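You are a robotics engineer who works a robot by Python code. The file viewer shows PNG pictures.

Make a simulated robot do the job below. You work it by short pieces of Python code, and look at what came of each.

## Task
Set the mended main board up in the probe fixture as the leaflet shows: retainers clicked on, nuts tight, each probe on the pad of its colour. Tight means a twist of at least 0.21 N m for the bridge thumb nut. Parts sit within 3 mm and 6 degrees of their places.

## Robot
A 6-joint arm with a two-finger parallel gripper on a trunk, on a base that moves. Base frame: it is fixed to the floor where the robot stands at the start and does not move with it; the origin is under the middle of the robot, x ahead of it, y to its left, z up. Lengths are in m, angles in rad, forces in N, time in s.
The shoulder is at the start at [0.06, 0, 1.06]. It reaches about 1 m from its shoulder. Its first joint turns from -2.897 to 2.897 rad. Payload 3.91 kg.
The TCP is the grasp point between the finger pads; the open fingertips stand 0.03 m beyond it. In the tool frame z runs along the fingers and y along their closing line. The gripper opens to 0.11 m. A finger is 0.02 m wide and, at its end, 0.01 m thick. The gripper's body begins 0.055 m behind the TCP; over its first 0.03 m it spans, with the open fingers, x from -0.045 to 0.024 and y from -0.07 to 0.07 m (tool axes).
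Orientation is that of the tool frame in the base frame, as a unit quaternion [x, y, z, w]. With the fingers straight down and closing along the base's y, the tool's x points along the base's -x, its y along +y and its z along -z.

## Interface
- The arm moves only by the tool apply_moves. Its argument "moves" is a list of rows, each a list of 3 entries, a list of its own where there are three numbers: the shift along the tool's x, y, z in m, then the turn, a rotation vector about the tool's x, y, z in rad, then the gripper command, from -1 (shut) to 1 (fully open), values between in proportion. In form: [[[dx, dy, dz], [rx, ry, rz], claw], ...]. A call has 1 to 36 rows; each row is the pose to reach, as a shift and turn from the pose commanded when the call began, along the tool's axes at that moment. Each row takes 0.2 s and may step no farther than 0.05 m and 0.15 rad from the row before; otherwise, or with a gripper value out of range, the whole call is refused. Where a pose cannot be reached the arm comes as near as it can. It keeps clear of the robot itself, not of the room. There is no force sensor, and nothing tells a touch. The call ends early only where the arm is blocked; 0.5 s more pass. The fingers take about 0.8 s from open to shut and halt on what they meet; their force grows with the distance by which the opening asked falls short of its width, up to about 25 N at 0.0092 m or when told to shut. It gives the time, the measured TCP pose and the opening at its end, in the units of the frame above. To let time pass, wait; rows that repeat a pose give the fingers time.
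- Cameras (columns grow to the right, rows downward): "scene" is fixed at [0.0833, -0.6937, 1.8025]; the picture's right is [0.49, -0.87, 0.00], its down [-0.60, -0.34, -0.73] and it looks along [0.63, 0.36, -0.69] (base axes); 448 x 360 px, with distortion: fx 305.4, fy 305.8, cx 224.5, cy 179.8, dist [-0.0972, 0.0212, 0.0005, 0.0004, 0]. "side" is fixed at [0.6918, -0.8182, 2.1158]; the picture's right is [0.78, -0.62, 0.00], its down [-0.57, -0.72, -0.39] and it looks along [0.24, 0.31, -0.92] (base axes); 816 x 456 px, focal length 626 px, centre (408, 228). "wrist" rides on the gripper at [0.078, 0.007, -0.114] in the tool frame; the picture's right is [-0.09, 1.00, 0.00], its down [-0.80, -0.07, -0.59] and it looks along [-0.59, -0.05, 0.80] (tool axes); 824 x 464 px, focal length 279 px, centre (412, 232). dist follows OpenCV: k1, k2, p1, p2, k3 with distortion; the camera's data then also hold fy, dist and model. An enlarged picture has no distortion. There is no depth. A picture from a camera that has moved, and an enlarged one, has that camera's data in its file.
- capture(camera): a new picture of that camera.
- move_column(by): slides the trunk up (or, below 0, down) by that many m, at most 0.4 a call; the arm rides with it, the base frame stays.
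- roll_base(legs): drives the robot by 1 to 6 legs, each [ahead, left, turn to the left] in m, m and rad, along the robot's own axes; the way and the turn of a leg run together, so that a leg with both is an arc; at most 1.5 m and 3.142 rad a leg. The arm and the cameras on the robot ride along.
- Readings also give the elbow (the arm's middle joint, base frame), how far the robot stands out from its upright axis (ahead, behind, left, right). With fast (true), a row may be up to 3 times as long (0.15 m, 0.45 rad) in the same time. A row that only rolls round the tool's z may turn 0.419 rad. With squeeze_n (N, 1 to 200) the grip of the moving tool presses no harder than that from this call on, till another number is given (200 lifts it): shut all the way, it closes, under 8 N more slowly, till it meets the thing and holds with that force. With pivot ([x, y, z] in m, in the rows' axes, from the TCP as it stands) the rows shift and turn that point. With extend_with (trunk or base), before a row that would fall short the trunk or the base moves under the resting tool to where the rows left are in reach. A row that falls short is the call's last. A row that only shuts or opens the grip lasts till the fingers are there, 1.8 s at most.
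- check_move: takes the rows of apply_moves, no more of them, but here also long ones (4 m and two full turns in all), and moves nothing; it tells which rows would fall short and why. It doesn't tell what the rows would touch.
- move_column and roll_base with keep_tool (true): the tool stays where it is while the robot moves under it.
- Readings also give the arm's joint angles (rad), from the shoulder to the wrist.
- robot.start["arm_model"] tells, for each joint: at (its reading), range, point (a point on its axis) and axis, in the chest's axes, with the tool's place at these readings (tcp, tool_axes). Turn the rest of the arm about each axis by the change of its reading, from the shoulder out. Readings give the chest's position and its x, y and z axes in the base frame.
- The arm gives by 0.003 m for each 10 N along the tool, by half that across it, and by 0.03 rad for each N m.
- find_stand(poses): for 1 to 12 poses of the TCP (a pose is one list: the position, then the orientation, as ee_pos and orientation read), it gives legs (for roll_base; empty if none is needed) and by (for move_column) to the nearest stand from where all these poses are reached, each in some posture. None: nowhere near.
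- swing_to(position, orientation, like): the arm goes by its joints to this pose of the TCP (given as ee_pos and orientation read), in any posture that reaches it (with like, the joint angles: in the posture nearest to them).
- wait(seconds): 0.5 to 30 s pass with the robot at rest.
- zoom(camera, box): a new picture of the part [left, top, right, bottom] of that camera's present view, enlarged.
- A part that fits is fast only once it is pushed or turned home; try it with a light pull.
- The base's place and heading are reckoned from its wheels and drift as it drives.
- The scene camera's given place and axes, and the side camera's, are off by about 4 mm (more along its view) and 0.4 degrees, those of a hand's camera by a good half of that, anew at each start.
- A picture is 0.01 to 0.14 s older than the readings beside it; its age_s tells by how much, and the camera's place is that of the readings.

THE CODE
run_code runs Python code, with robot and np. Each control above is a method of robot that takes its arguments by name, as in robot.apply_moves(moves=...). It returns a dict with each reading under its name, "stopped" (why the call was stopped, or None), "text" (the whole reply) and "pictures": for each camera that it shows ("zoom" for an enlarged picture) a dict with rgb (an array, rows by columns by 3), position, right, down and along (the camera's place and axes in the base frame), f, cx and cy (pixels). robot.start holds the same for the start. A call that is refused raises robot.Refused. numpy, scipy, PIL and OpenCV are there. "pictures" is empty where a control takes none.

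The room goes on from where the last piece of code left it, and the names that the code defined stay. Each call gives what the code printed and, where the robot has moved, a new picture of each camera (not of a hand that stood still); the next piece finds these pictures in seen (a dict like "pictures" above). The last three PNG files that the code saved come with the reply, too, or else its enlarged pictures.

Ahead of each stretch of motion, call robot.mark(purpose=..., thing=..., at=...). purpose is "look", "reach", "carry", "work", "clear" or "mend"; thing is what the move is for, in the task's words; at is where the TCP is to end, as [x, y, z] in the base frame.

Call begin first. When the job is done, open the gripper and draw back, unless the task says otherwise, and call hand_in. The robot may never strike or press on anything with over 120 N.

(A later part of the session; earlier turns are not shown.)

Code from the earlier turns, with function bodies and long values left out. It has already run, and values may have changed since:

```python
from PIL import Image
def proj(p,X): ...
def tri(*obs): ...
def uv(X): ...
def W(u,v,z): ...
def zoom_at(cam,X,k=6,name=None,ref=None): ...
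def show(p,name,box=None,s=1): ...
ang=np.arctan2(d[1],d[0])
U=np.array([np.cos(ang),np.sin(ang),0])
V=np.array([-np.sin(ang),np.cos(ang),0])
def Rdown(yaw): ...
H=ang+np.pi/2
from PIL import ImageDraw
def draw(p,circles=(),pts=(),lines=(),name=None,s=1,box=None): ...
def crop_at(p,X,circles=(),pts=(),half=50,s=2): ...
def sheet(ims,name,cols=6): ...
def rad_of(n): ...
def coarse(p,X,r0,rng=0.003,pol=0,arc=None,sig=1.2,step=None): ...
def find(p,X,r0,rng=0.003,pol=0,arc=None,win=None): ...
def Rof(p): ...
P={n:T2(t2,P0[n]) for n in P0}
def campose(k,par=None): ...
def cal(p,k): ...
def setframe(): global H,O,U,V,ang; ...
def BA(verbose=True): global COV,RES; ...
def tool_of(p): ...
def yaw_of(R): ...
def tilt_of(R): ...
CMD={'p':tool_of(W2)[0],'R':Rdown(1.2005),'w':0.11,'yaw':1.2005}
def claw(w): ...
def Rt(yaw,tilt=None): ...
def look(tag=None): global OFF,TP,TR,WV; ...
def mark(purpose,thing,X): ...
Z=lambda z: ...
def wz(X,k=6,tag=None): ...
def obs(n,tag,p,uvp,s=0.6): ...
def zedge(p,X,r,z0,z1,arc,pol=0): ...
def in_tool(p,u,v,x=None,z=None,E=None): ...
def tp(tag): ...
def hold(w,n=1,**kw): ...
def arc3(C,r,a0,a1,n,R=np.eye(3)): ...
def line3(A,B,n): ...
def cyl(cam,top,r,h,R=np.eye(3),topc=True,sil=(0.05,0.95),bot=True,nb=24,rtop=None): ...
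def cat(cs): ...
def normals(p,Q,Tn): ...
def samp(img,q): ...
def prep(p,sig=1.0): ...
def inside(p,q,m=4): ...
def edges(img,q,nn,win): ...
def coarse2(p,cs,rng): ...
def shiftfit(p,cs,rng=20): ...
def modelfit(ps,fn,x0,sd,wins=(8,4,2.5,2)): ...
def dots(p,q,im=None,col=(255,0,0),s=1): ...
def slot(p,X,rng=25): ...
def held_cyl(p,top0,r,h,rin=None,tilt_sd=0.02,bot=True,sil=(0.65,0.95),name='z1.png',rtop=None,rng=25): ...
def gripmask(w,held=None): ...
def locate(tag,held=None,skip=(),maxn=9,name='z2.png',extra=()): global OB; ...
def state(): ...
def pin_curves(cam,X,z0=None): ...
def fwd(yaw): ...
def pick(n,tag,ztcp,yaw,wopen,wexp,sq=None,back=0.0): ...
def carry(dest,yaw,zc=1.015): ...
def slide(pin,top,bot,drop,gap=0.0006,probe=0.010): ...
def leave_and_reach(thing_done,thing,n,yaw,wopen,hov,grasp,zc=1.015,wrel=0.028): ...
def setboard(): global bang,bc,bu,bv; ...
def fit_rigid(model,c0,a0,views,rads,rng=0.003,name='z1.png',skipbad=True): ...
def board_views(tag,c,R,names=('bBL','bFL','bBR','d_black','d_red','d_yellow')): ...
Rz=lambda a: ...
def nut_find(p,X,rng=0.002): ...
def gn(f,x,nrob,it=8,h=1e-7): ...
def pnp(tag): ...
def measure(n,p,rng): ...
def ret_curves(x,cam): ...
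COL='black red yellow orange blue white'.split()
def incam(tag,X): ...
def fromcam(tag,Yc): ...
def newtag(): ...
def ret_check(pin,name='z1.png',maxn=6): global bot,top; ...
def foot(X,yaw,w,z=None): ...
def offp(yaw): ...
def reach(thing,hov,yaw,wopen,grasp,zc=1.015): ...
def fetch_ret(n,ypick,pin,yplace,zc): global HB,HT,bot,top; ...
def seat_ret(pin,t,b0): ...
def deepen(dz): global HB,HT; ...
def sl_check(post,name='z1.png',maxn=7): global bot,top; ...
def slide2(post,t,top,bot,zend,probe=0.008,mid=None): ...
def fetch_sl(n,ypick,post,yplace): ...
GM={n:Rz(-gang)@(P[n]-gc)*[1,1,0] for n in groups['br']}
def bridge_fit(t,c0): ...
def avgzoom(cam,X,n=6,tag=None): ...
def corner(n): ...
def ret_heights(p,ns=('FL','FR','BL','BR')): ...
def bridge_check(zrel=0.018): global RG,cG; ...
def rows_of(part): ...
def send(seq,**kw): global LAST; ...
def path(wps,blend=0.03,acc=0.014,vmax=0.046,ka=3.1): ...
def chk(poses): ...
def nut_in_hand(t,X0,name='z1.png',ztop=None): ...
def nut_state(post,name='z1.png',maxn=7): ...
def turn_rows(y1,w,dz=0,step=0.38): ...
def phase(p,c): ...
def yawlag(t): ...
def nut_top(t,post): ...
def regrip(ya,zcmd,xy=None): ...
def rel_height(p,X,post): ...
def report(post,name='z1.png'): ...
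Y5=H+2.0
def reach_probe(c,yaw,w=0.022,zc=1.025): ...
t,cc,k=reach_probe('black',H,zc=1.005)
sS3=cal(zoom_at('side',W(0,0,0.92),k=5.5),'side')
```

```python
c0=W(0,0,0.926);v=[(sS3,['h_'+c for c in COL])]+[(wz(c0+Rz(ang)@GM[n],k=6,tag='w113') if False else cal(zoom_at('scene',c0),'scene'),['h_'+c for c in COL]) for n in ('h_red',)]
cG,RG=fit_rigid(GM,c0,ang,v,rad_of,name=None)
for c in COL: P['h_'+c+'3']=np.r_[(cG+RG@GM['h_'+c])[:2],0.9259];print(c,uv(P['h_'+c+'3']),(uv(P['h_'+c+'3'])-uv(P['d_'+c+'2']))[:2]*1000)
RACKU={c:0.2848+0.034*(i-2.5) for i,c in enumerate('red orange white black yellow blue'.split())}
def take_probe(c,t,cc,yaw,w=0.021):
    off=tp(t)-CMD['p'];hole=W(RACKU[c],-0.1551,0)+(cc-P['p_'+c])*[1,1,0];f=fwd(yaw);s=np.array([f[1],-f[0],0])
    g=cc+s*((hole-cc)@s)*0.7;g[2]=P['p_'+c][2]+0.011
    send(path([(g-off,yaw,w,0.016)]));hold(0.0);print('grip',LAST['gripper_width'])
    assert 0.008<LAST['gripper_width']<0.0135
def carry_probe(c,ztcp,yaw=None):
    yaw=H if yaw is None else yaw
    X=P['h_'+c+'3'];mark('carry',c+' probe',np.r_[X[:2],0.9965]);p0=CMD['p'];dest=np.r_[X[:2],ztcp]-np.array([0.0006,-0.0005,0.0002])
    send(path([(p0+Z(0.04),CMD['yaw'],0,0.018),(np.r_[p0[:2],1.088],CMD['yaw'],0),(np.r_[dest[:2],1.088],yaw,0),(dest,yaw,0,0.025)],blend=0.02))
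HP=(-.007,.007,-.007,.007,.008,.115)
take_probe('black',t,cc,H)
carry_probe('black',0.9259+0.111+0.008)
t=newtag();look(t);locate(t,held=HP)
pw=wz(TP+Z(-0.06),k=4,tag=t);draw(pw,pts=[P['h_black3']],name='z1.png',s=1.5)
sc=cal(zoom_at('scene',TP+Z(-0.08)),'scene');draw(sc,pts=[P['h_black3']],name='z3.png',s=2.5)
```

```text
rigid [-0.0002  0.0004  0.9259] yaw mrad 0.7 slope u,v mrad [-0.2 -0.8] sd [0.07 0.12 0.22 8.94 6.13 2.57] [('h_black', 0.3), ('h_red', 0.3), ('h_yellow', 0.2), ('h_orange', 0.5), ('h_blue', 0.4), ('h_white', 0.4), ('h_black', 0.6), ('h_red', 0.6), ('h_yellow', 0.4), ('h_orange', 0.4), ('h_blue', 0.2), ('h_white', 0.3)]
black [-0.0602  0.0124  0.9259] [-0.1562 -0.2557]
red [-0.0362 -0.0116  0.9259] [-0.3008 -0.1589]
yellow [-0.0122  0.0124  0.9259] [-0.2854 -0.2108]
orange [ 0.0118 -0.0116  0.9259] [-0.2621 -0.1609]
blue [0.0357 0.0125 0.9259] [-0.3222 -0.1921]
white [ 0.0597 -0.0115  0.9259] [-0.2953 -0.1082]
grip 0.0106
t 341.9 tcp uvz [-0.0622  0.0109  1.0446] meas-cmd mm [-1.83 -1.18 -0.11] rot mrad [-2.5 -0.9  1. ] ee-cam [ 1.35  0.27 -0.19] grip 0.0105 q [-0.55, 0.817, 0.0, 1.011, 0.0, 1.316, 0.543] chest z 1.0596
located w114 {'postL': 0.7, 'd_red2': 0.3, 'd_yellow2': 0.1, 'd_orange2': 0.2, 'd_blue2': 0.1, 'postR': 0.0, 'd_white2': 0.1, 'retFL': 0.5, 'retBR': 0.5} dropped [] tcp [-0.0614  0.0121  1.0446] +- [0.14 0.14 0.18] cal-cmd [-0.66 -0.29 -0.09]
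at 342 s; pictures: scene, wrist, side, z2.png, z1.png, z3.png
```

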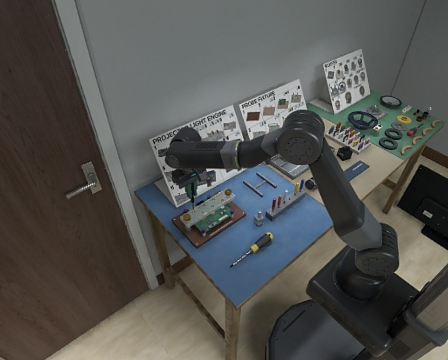

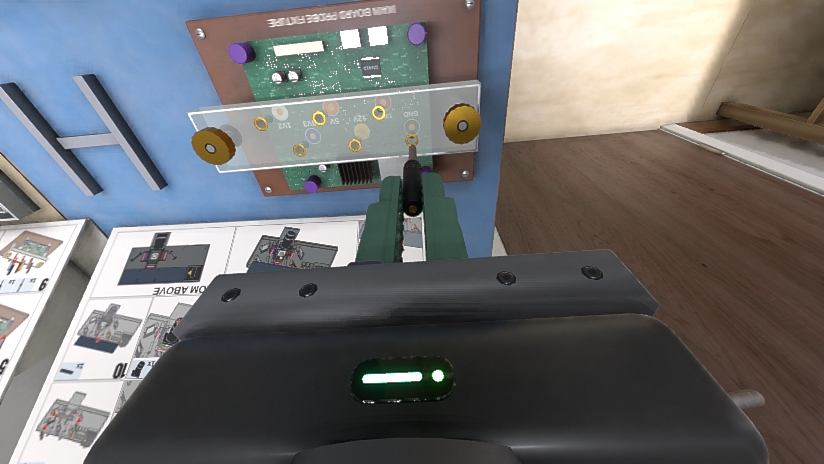

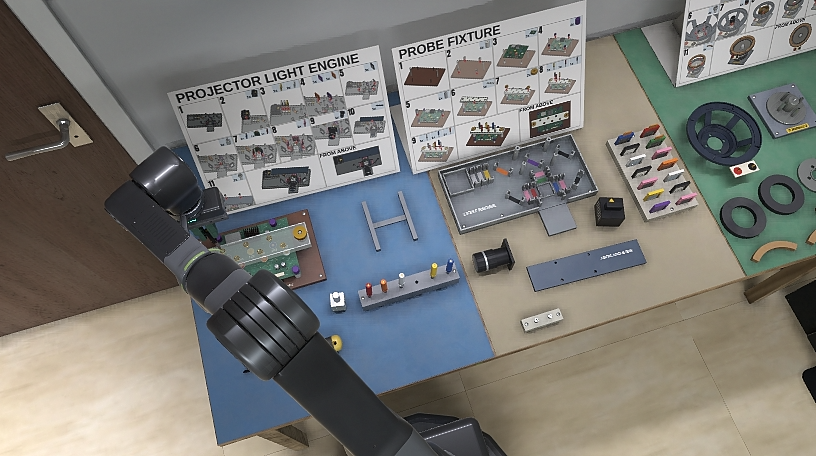

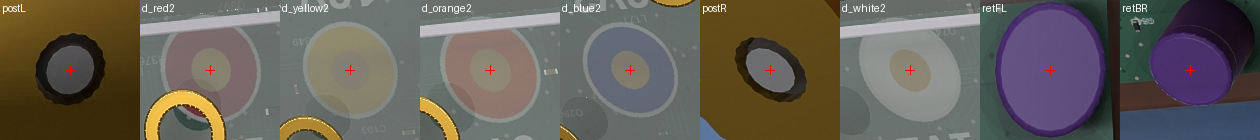

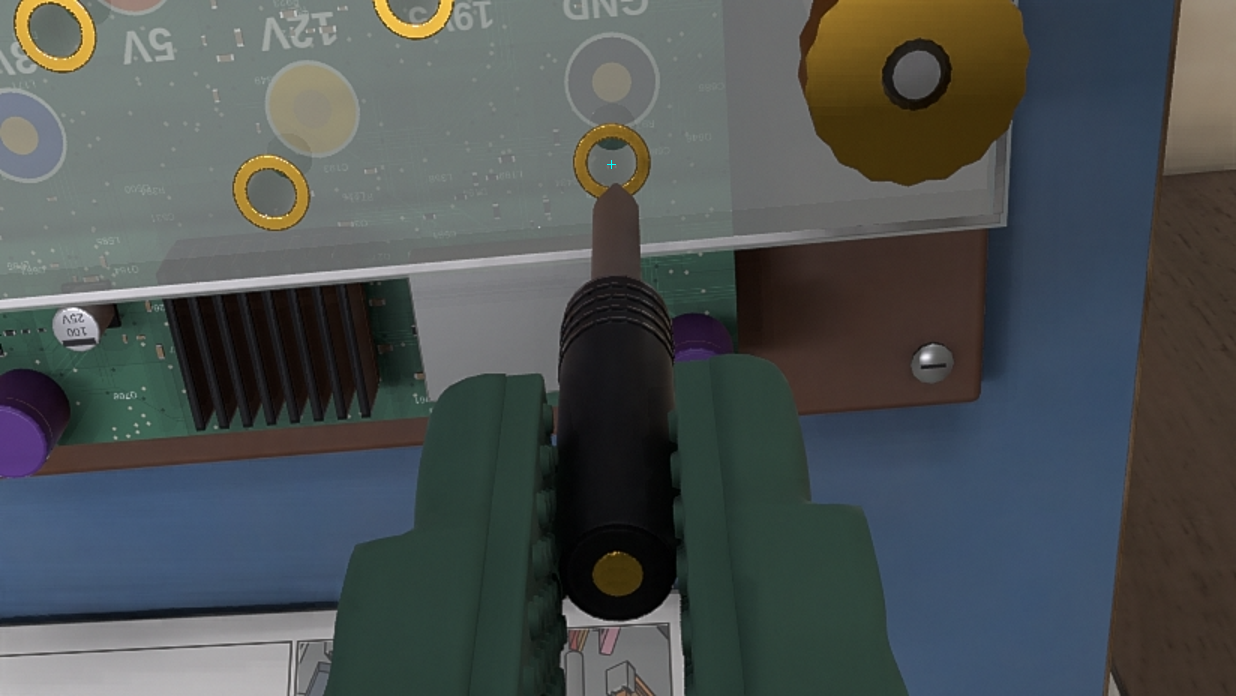

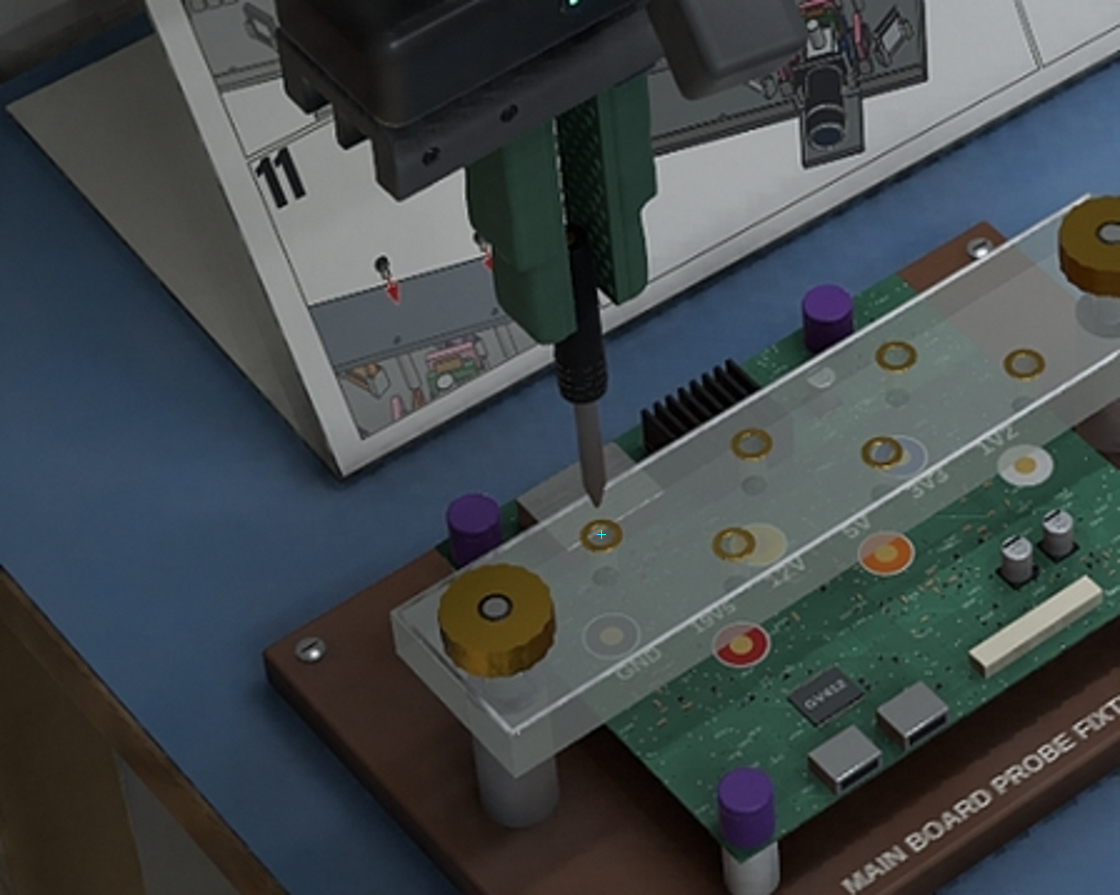

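```python
import inspect
r=tri((pw,616/1.5,183/1.5),(sc,597/2.5,507/2.5))
print(r)
print(uv(tp(t)),uv(P['h_black3']),uv(P['d_black2']))
```

```text
(array([ 0.6779, -0.2201,  0.9384]), [0.0003996558397884623, 0.0003996558397883966])
[-0.0614  0.0121  1.0446] [-0.0602  0.0124  0.9259] [-0.06    0.0127  0.8854]
at 342 s; pictures: none, as the robot has not moved
```

```python
print(uv(r[0]))
def tipcheck(pw,sc,X,name='z1.png',s=3):
    ims=[]
    for p in (pw,sc):
        im=Image.fromarray(p['rgb'].astype('uint8'))
        c=proj(p,X)
        box=[int(c[0]-70),int(c[1]-70),int(c[0]+70),int(c[1]+90)]
        im=im.crop(box).resize((140*s,160*s),Image.BICUBIC)
        d=ImageDraw.Draw(im);x,y=(c[0]-box[0])*s,(c[1]-box[1])*s
        d.ellipse([x-3,y-3,x+3,y+3],outline=(255,0,0));ims.append(im)
    o=Image.new('RGB',(280*s,160*s));o.paste(ims[0],(0,0));o.paste(ims[1],(140*s,0));o.save(name)
tipcheck(pw,sc,r[0])
Image.fromarray(pw['rgb'].astype('uint8')).resize((pw['rgb'].shape[1]*3//2,pw['rgb'].shape[0]*3//2)).save('z2.png')
print(pw['position'],uv(pw['position']),sc['position'],pw['f'],sc['f'])
```

```text
[-0.0611  0.011   0.9384]
[ 0.6454 -0.2875  1.158 ] [-0.0675 -0.0635  1.158 ] [ 0.0773 -0.6838  1.8056] 1116.1 1812.9
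at 342 s; pictures: z1.png, z2.png
```

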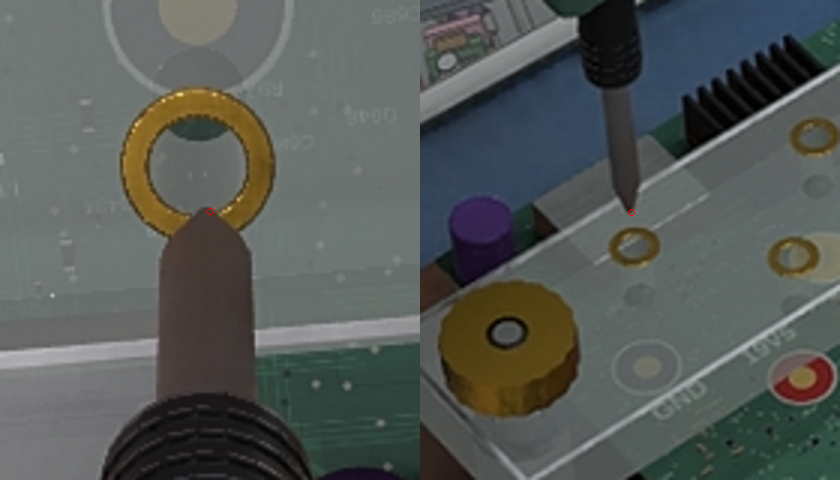

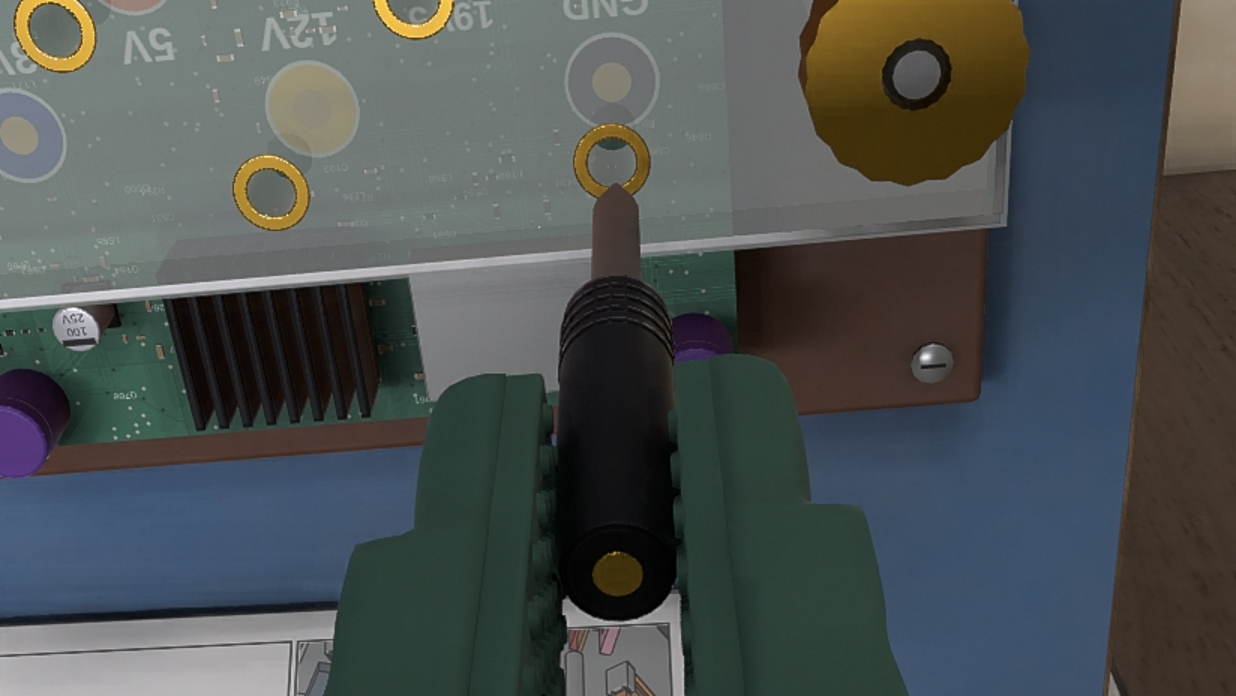

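```python
hole=tri((pw,611.5/1.5,162/1.5),(sc,*(proj(sc,r[0])+np.array([1.0,11.2]))));print(uv(hole[0]),hole[1])
dxy=(hole[0]-r[0])*[1,1,0];print('dxy uv',dxy@U*1000,dxy@V*1000)
dxy=0.5*(dxy+(P['h_black3']-r[0])*[1,1,0])
mark('work','black probe',np.r_[P['h_black3'][:2],0.9916])
p0=CMD['p'].copy()
send(path([(p0+dxy-Z(0.010),H,0,0.008),(p0+dxy-Z(0.030),H,0,0.008)],blend=0.004))
t=newtag();look(t);locate(t,held=HP,name=None)
pw=wz(P['h_black3'],4,tag=t);sc=cal(zoom_at('scene',P['h_black3']),'scene')
Image.fromarray(pw['rgb'].astype('uint8')).resize((1236,696)).save('z1.png');Image.fromarray(sc['rgb'].astype('uint8')).resize((1120,900),Image.BICUBIC).save('z2.png')
```

```text
[-0.0603  0.0122  0.9259] [0.00024578739557532344, 0.000245787395575361]
dxy uv 0.8470832559656024 1.1380244927283594
t 343.1 tcp uvz [-0.0591  0.0135  1.0147] meas-cmd mm [ 0.68 -0.66  0.02] rot mrad [-5.4  4.3  0.9] ee-cam [1.63 0.3  0.08] grip 0.0105 q [-0.545, 0.848, 0.0, 1.038, 0.005, 1.257, 0.536] chest z 1.0596
located w115 {'postL': 0.3, 'd_red2': 0.3, 'd_yellow2': 0.3, 'd_orange2': 0.2, 'd_blue2': 0.3, 'postR': 0.2, 'd_white2': 0.1, 'retFL': 0.7, 'retBR': 0.7} dropped [] tcp [-0.0599  0.014   1.0155] +- [0.11 0.11 0.16] cal-cmd [0.14 0.03 0.79]
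at 343 s; pictures: scene, wrist, side, z1.png, z2.png
```

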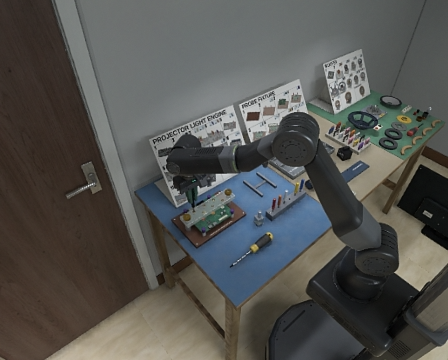

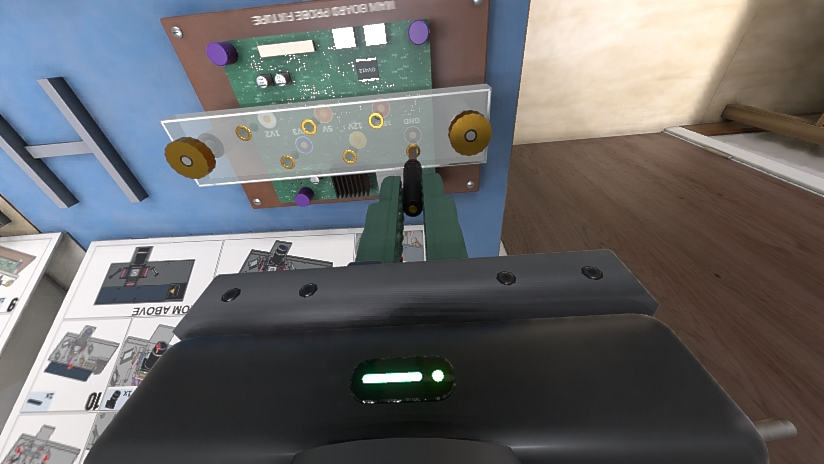

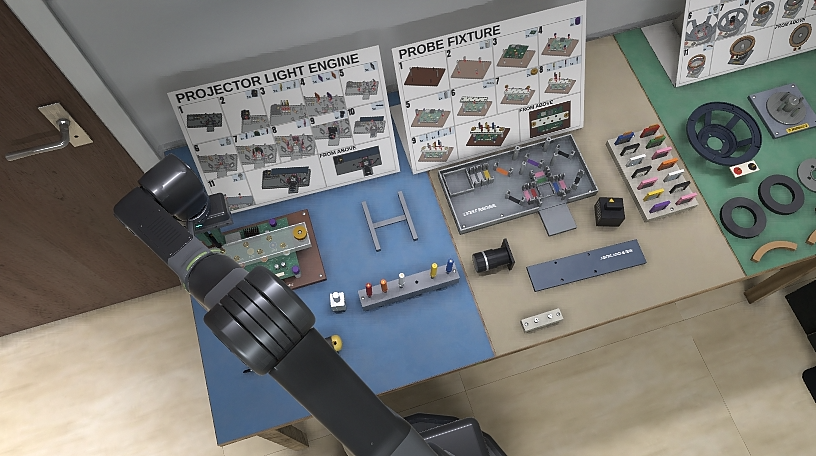

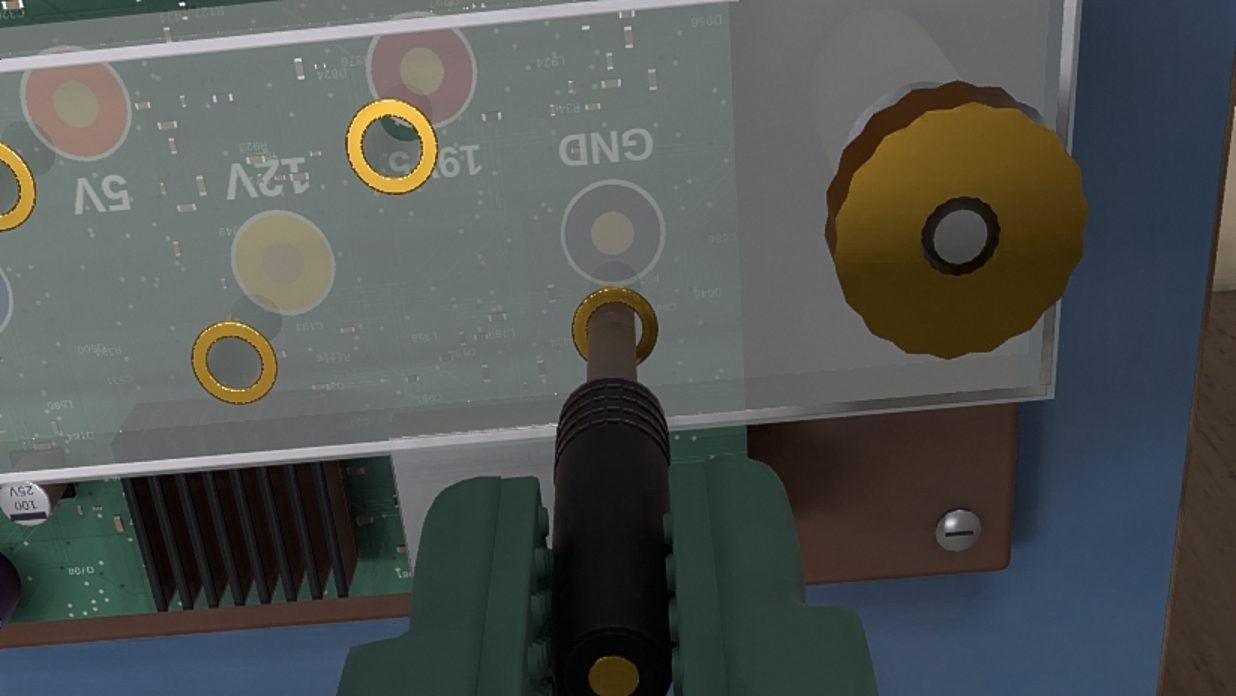

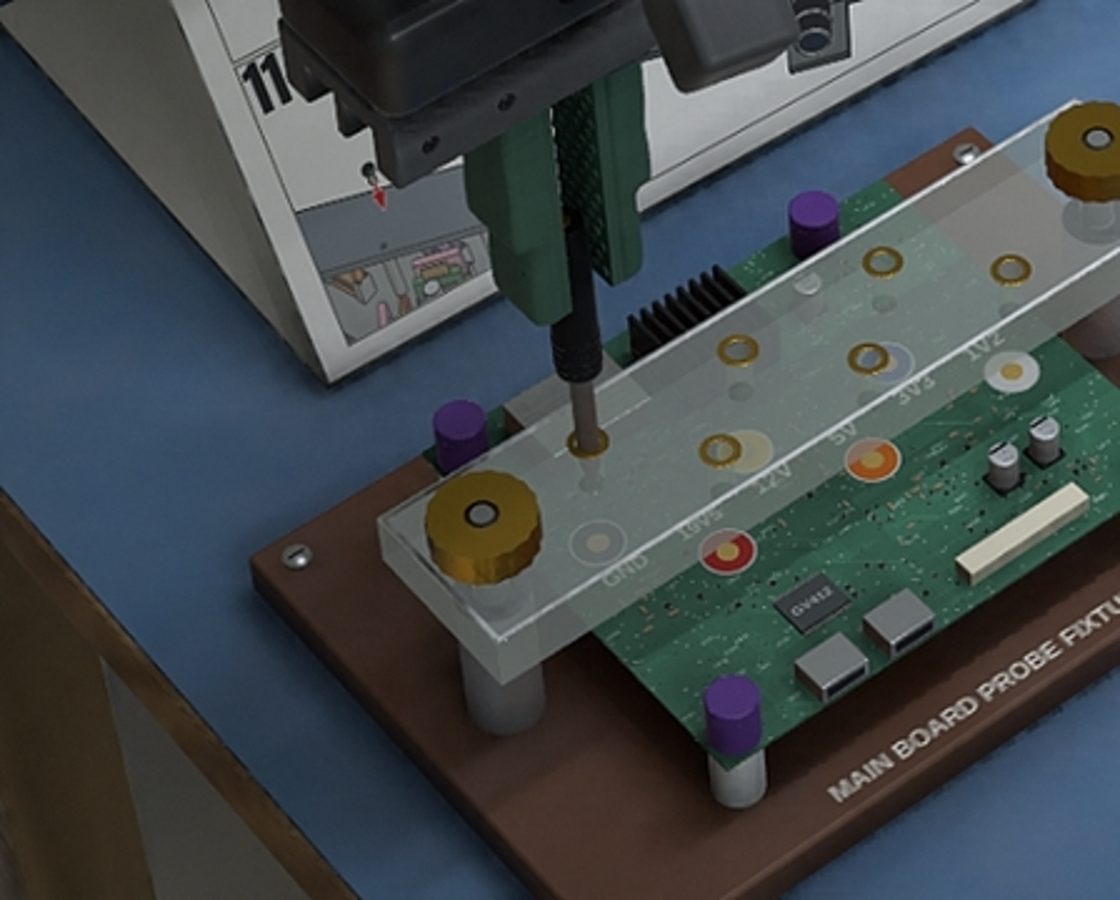

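```python
p0=CMD['p'].copy();d=-0.0005*U-0.0007*V
send(path([(p0+d-Z(0.018),H,0,0.010),(p0+d-Z(0.0245),H,0,0.004)],blend=0.003))
t=newtag();look(t);locate(t,held=HP,name=None)
pw=wz(P['h_black3'],4,tag=t);sc=cal(zoom_at('scene',P['h_black3']),'scene')
Image.fromarray(pw['rgb'].astype('uint8')).resize((1236,696)).save('z1.png');Image.fromarray(sc['rgb'].astype('uint8')).resize((1120,900),Image.BICUBIC).save('z2.png')
```

```text
t 344.2 tcp uvz [-0.0591  0.0136  0.9915] meas-cmd mm [ 1.42 -0.1   1.31] rot mrad [-0.4  3.1  1.2] ee-cam [-1.39  0.02 -0.81] grip 0.0105 q [-0.546, 0.873, 0.0, 1.066, 0.003, 1.201, 0.538] chest z 1.0596
located w116 {'postL': 0.6, 'd_red2': 0.2, 'd_yellow2': 0.1, 'd_orange2': 0.1, 'd_blue2': 0.1, 'd_white2': 0.1, 'postR': 0.1, 'retFL': 0.7, 'retBR': 0.5} dropped [] tcp [-0.0598  0.0136  0.9915] +- [0.09 0.1  0.15] cal-cmd [0.76 0.16 1.26]
at 344 s; pictures: scene, wrist, side, z1.png, z2.png
```

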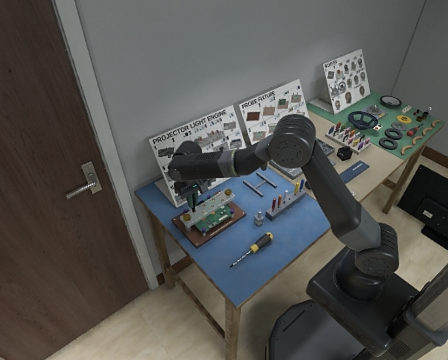

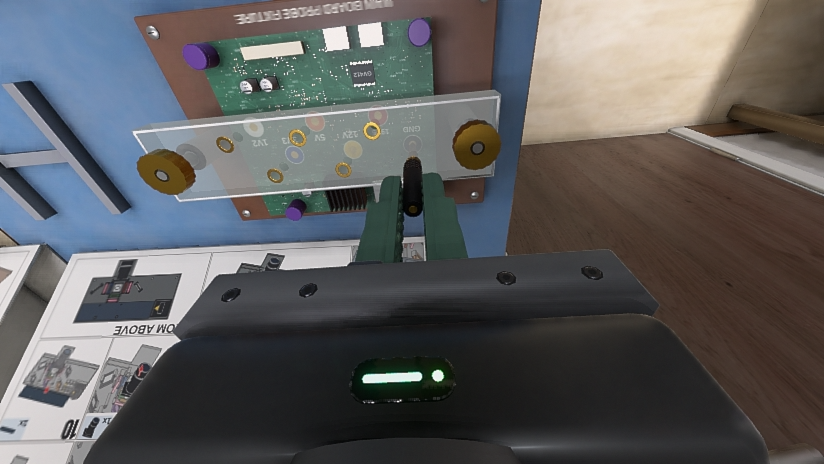

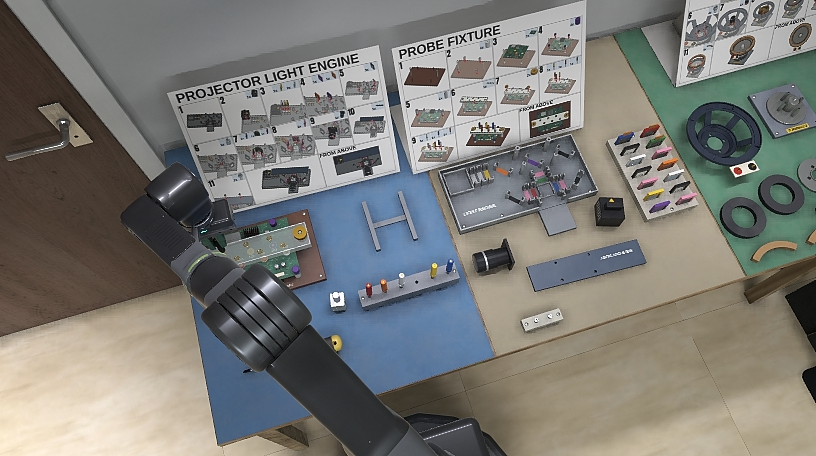

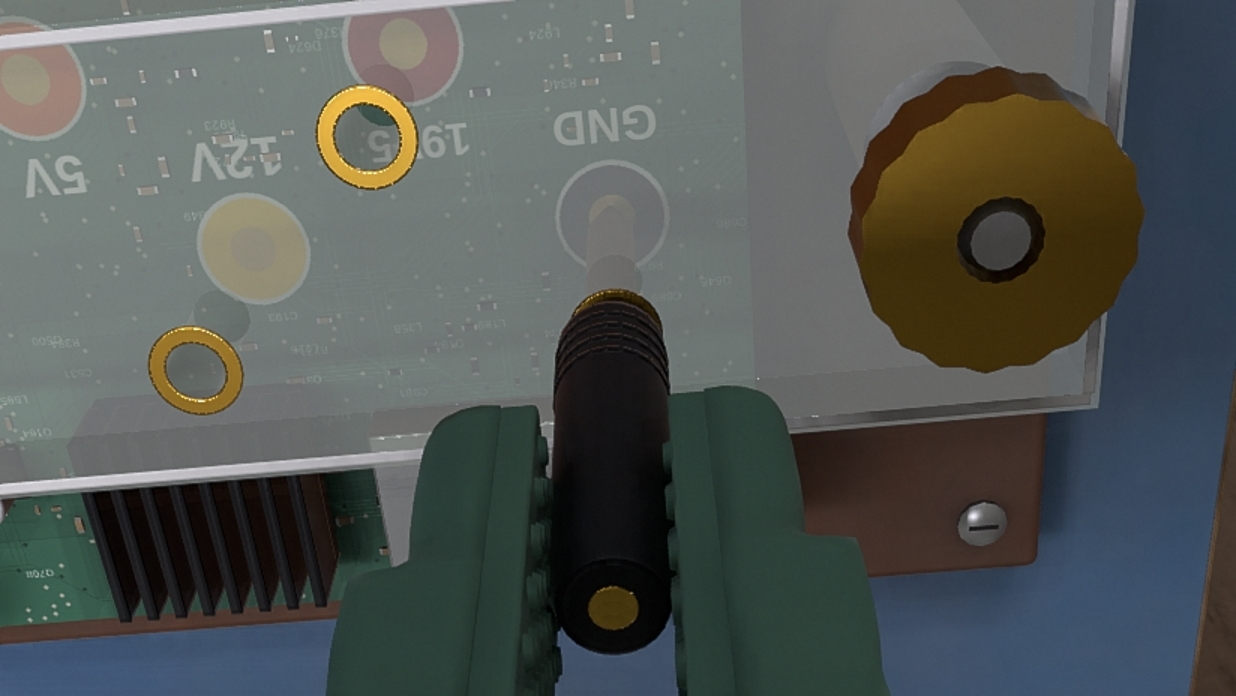

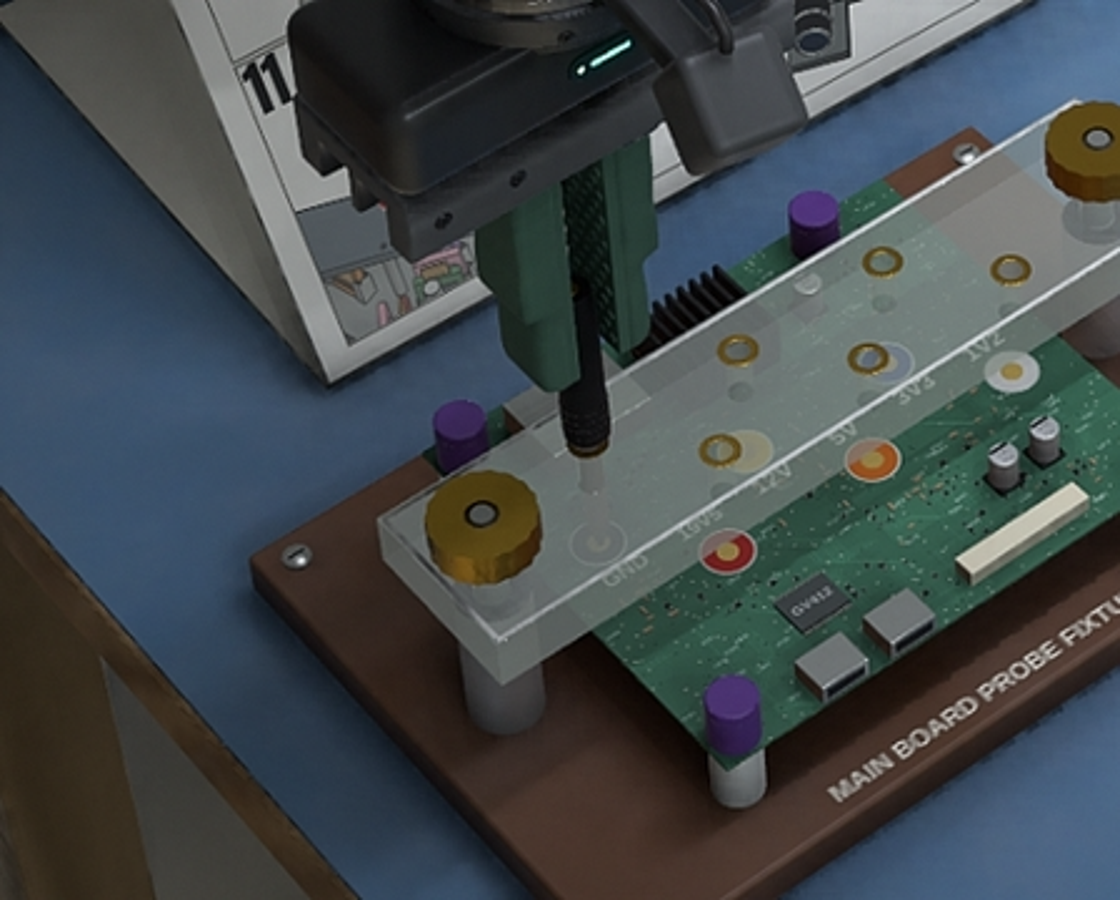

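```python
a=robot.zoom(camera='side',box=[395,30,595,175])['pictures']['zoom']['rgb']
Image.fromarray(a.astype('uint8')).resize((a.shape[1]*2,a.shape[0]*2),Image.BICUBIC).save('z1.png')
a=robot.zoom(camera='side',box=[490,28,626,104])['pictures']['zoom']['rgb']
Image.fromarray(a.astype('uint8')).resize((a.shape[1]*2,a.shape[0]*2),Image.BICUBIC).save('z2.png')
a=robot.zoom(camera='side',box=[400,105,536,181])['pictures']['zoom']['rgb']
Image.fromarray(a.astype('uint8')).resize((a.shape[1]*2,a.shape[0]*2),Image.BICUBIC).save('z3.png')
```

```text
at 344 s; pictures: z1.png, z2.png, z3.png
```

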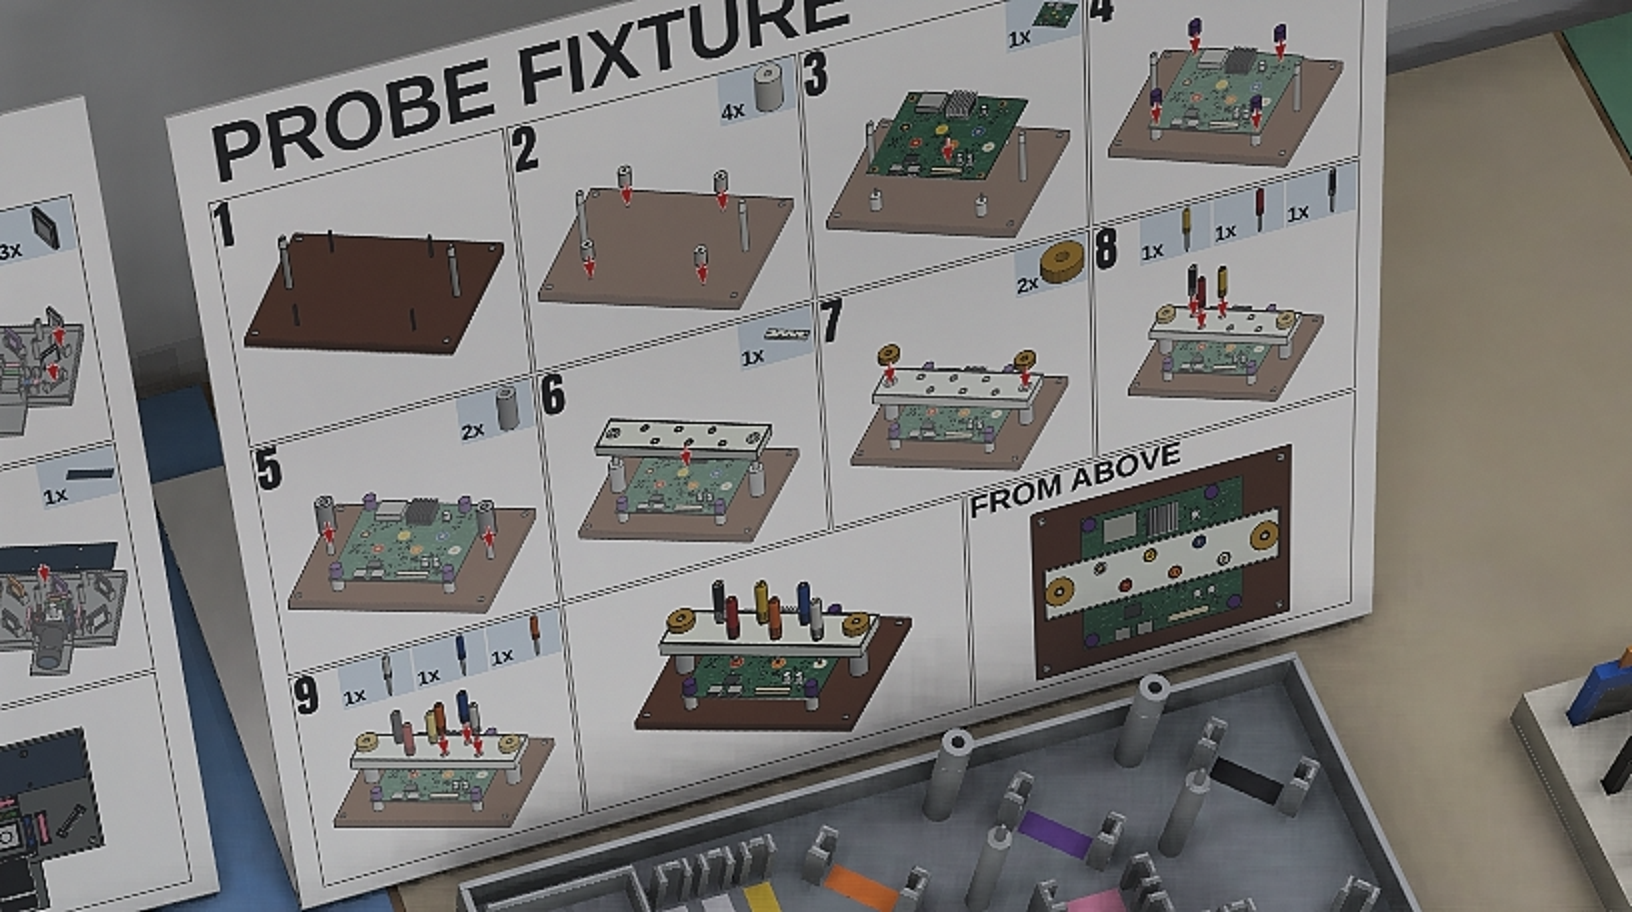

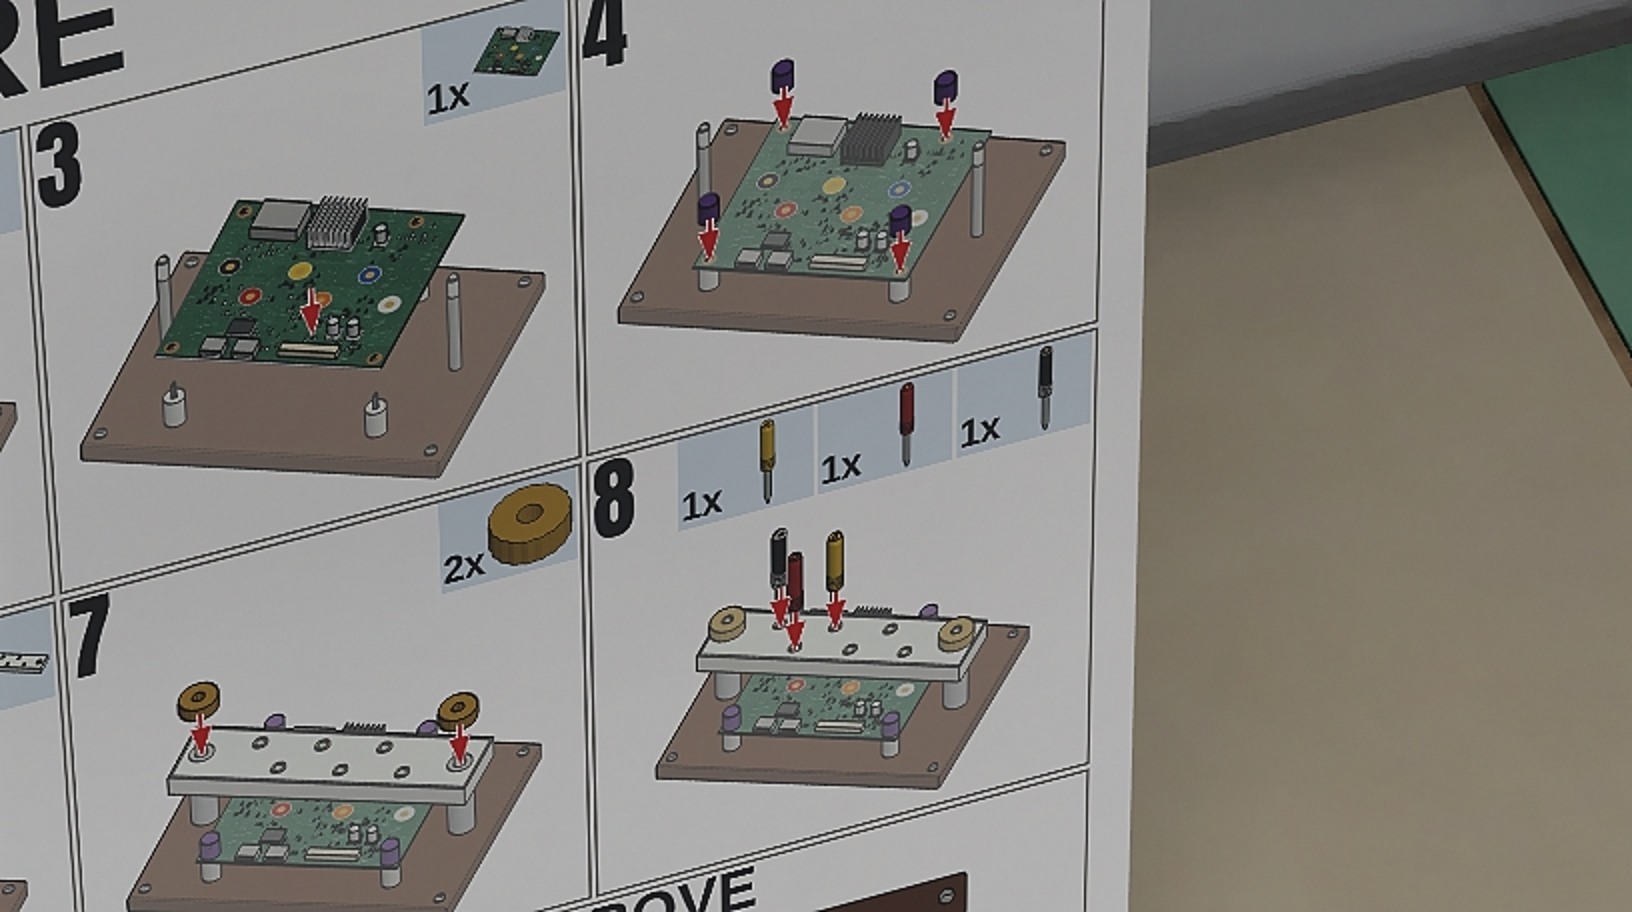

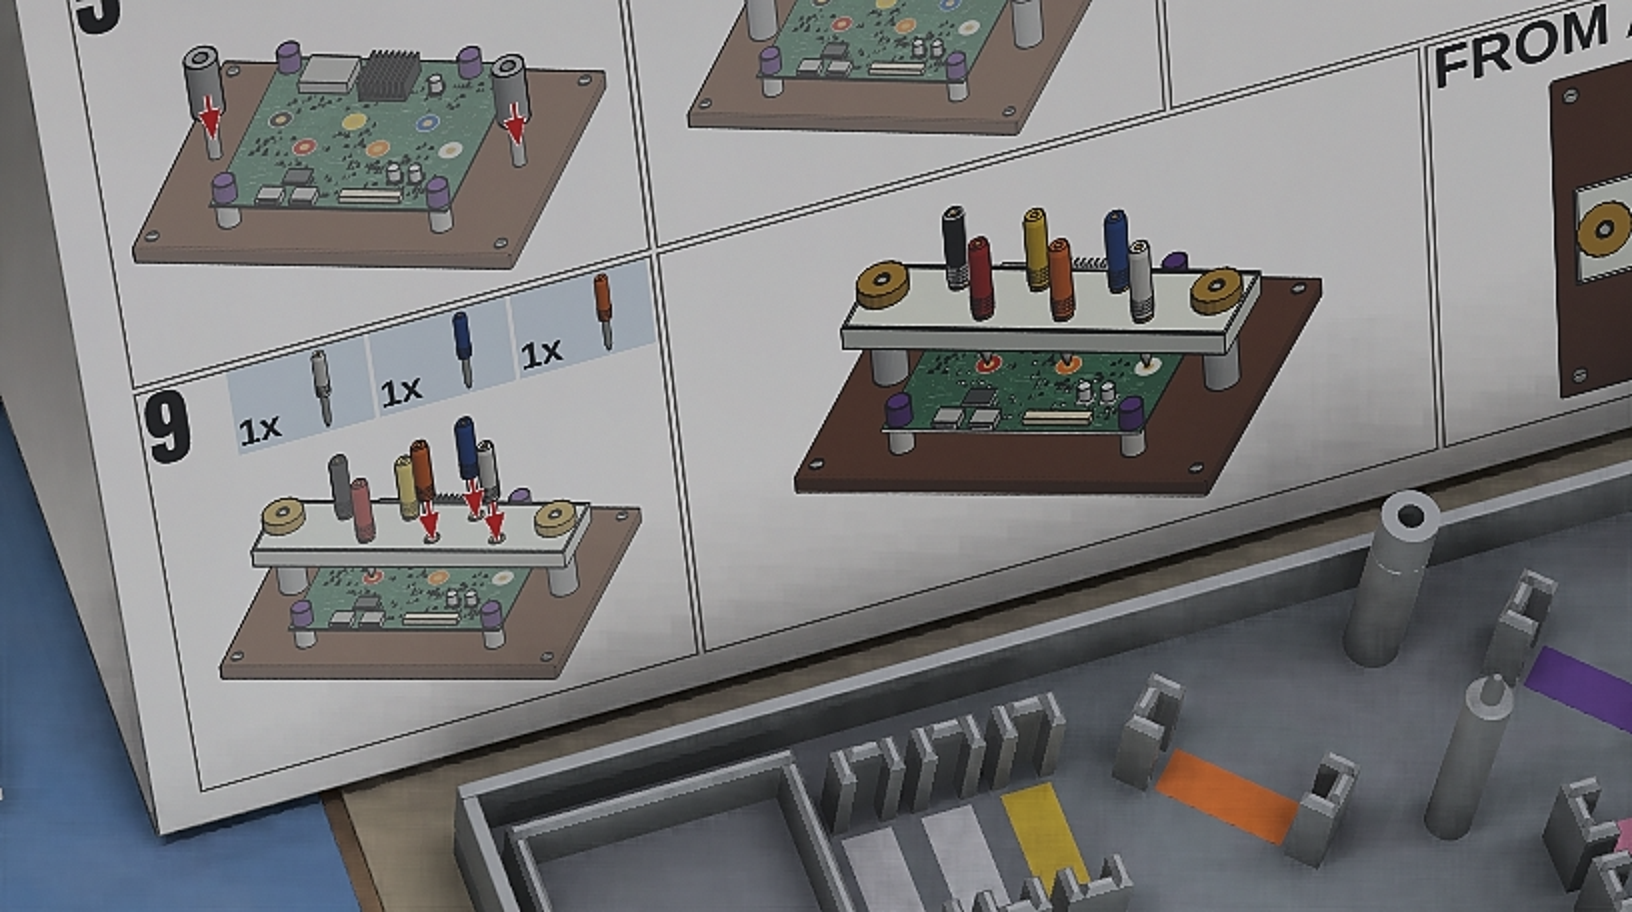

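```python
p0=CMD['p'].copy()
send(path([(p0-Z(0.0025),H,0,0.004)]))
t=newtag();look(t);locate(t,held=HP,name=None)
pw2=wz(P['h_black3'],4,tag=t);sc=cal(zoom_at('scene',P['h_black3']),'scene')
Image.fromarray(pw2['rgb'].astype('uint8')).resize((1236,696)).save('z1.png')
im=Image.fromarray(sc['rgb'].astype('uint8'));c=proj(sc,P['h_black3']);d=proj(sc,P['d_black2']);print(c,d)
im.crop([int(c[0]-60),int(c[1]-40),int(c[0]+60),int(c[1]+70)]).resize((960,880),Image.BICUBIC).save('z2.png')
```

```text
t 344.6 tcp uvz [-0.0591  0.0134  0.9913] meas-cmd mm [ 1.36 -0.3   3.64] rot mrad [1.3 2.7 1.3] ee-cam [-1.33  0.02 -0.64] grip 0.0105 q [-0.546, 0.874, 0.0, 1.068, 0.003, 1.197, 0.538] chest z 1.0597
located w117 {'postL': 0.6, 'd_red2': 0.2, 'd_yellow2': 0.2, 'd_orange2': 0.2, 'd_blue2': 0.1, 'd_white2': 0.2, 'postR': 0.2, 'retFL': 0.7, 'retBR': 0.7} dropped [] tcp [-0.0598  0.0134  0.9914] +- [0.09 0.1  0.15] cal-cmd [ 0.71 -0.03  3.69]
[235.0246 175.611 ] [239.2192 215.8866]
at 345 s; pictures: scene, wrist, side, z1.png, z2.png
```

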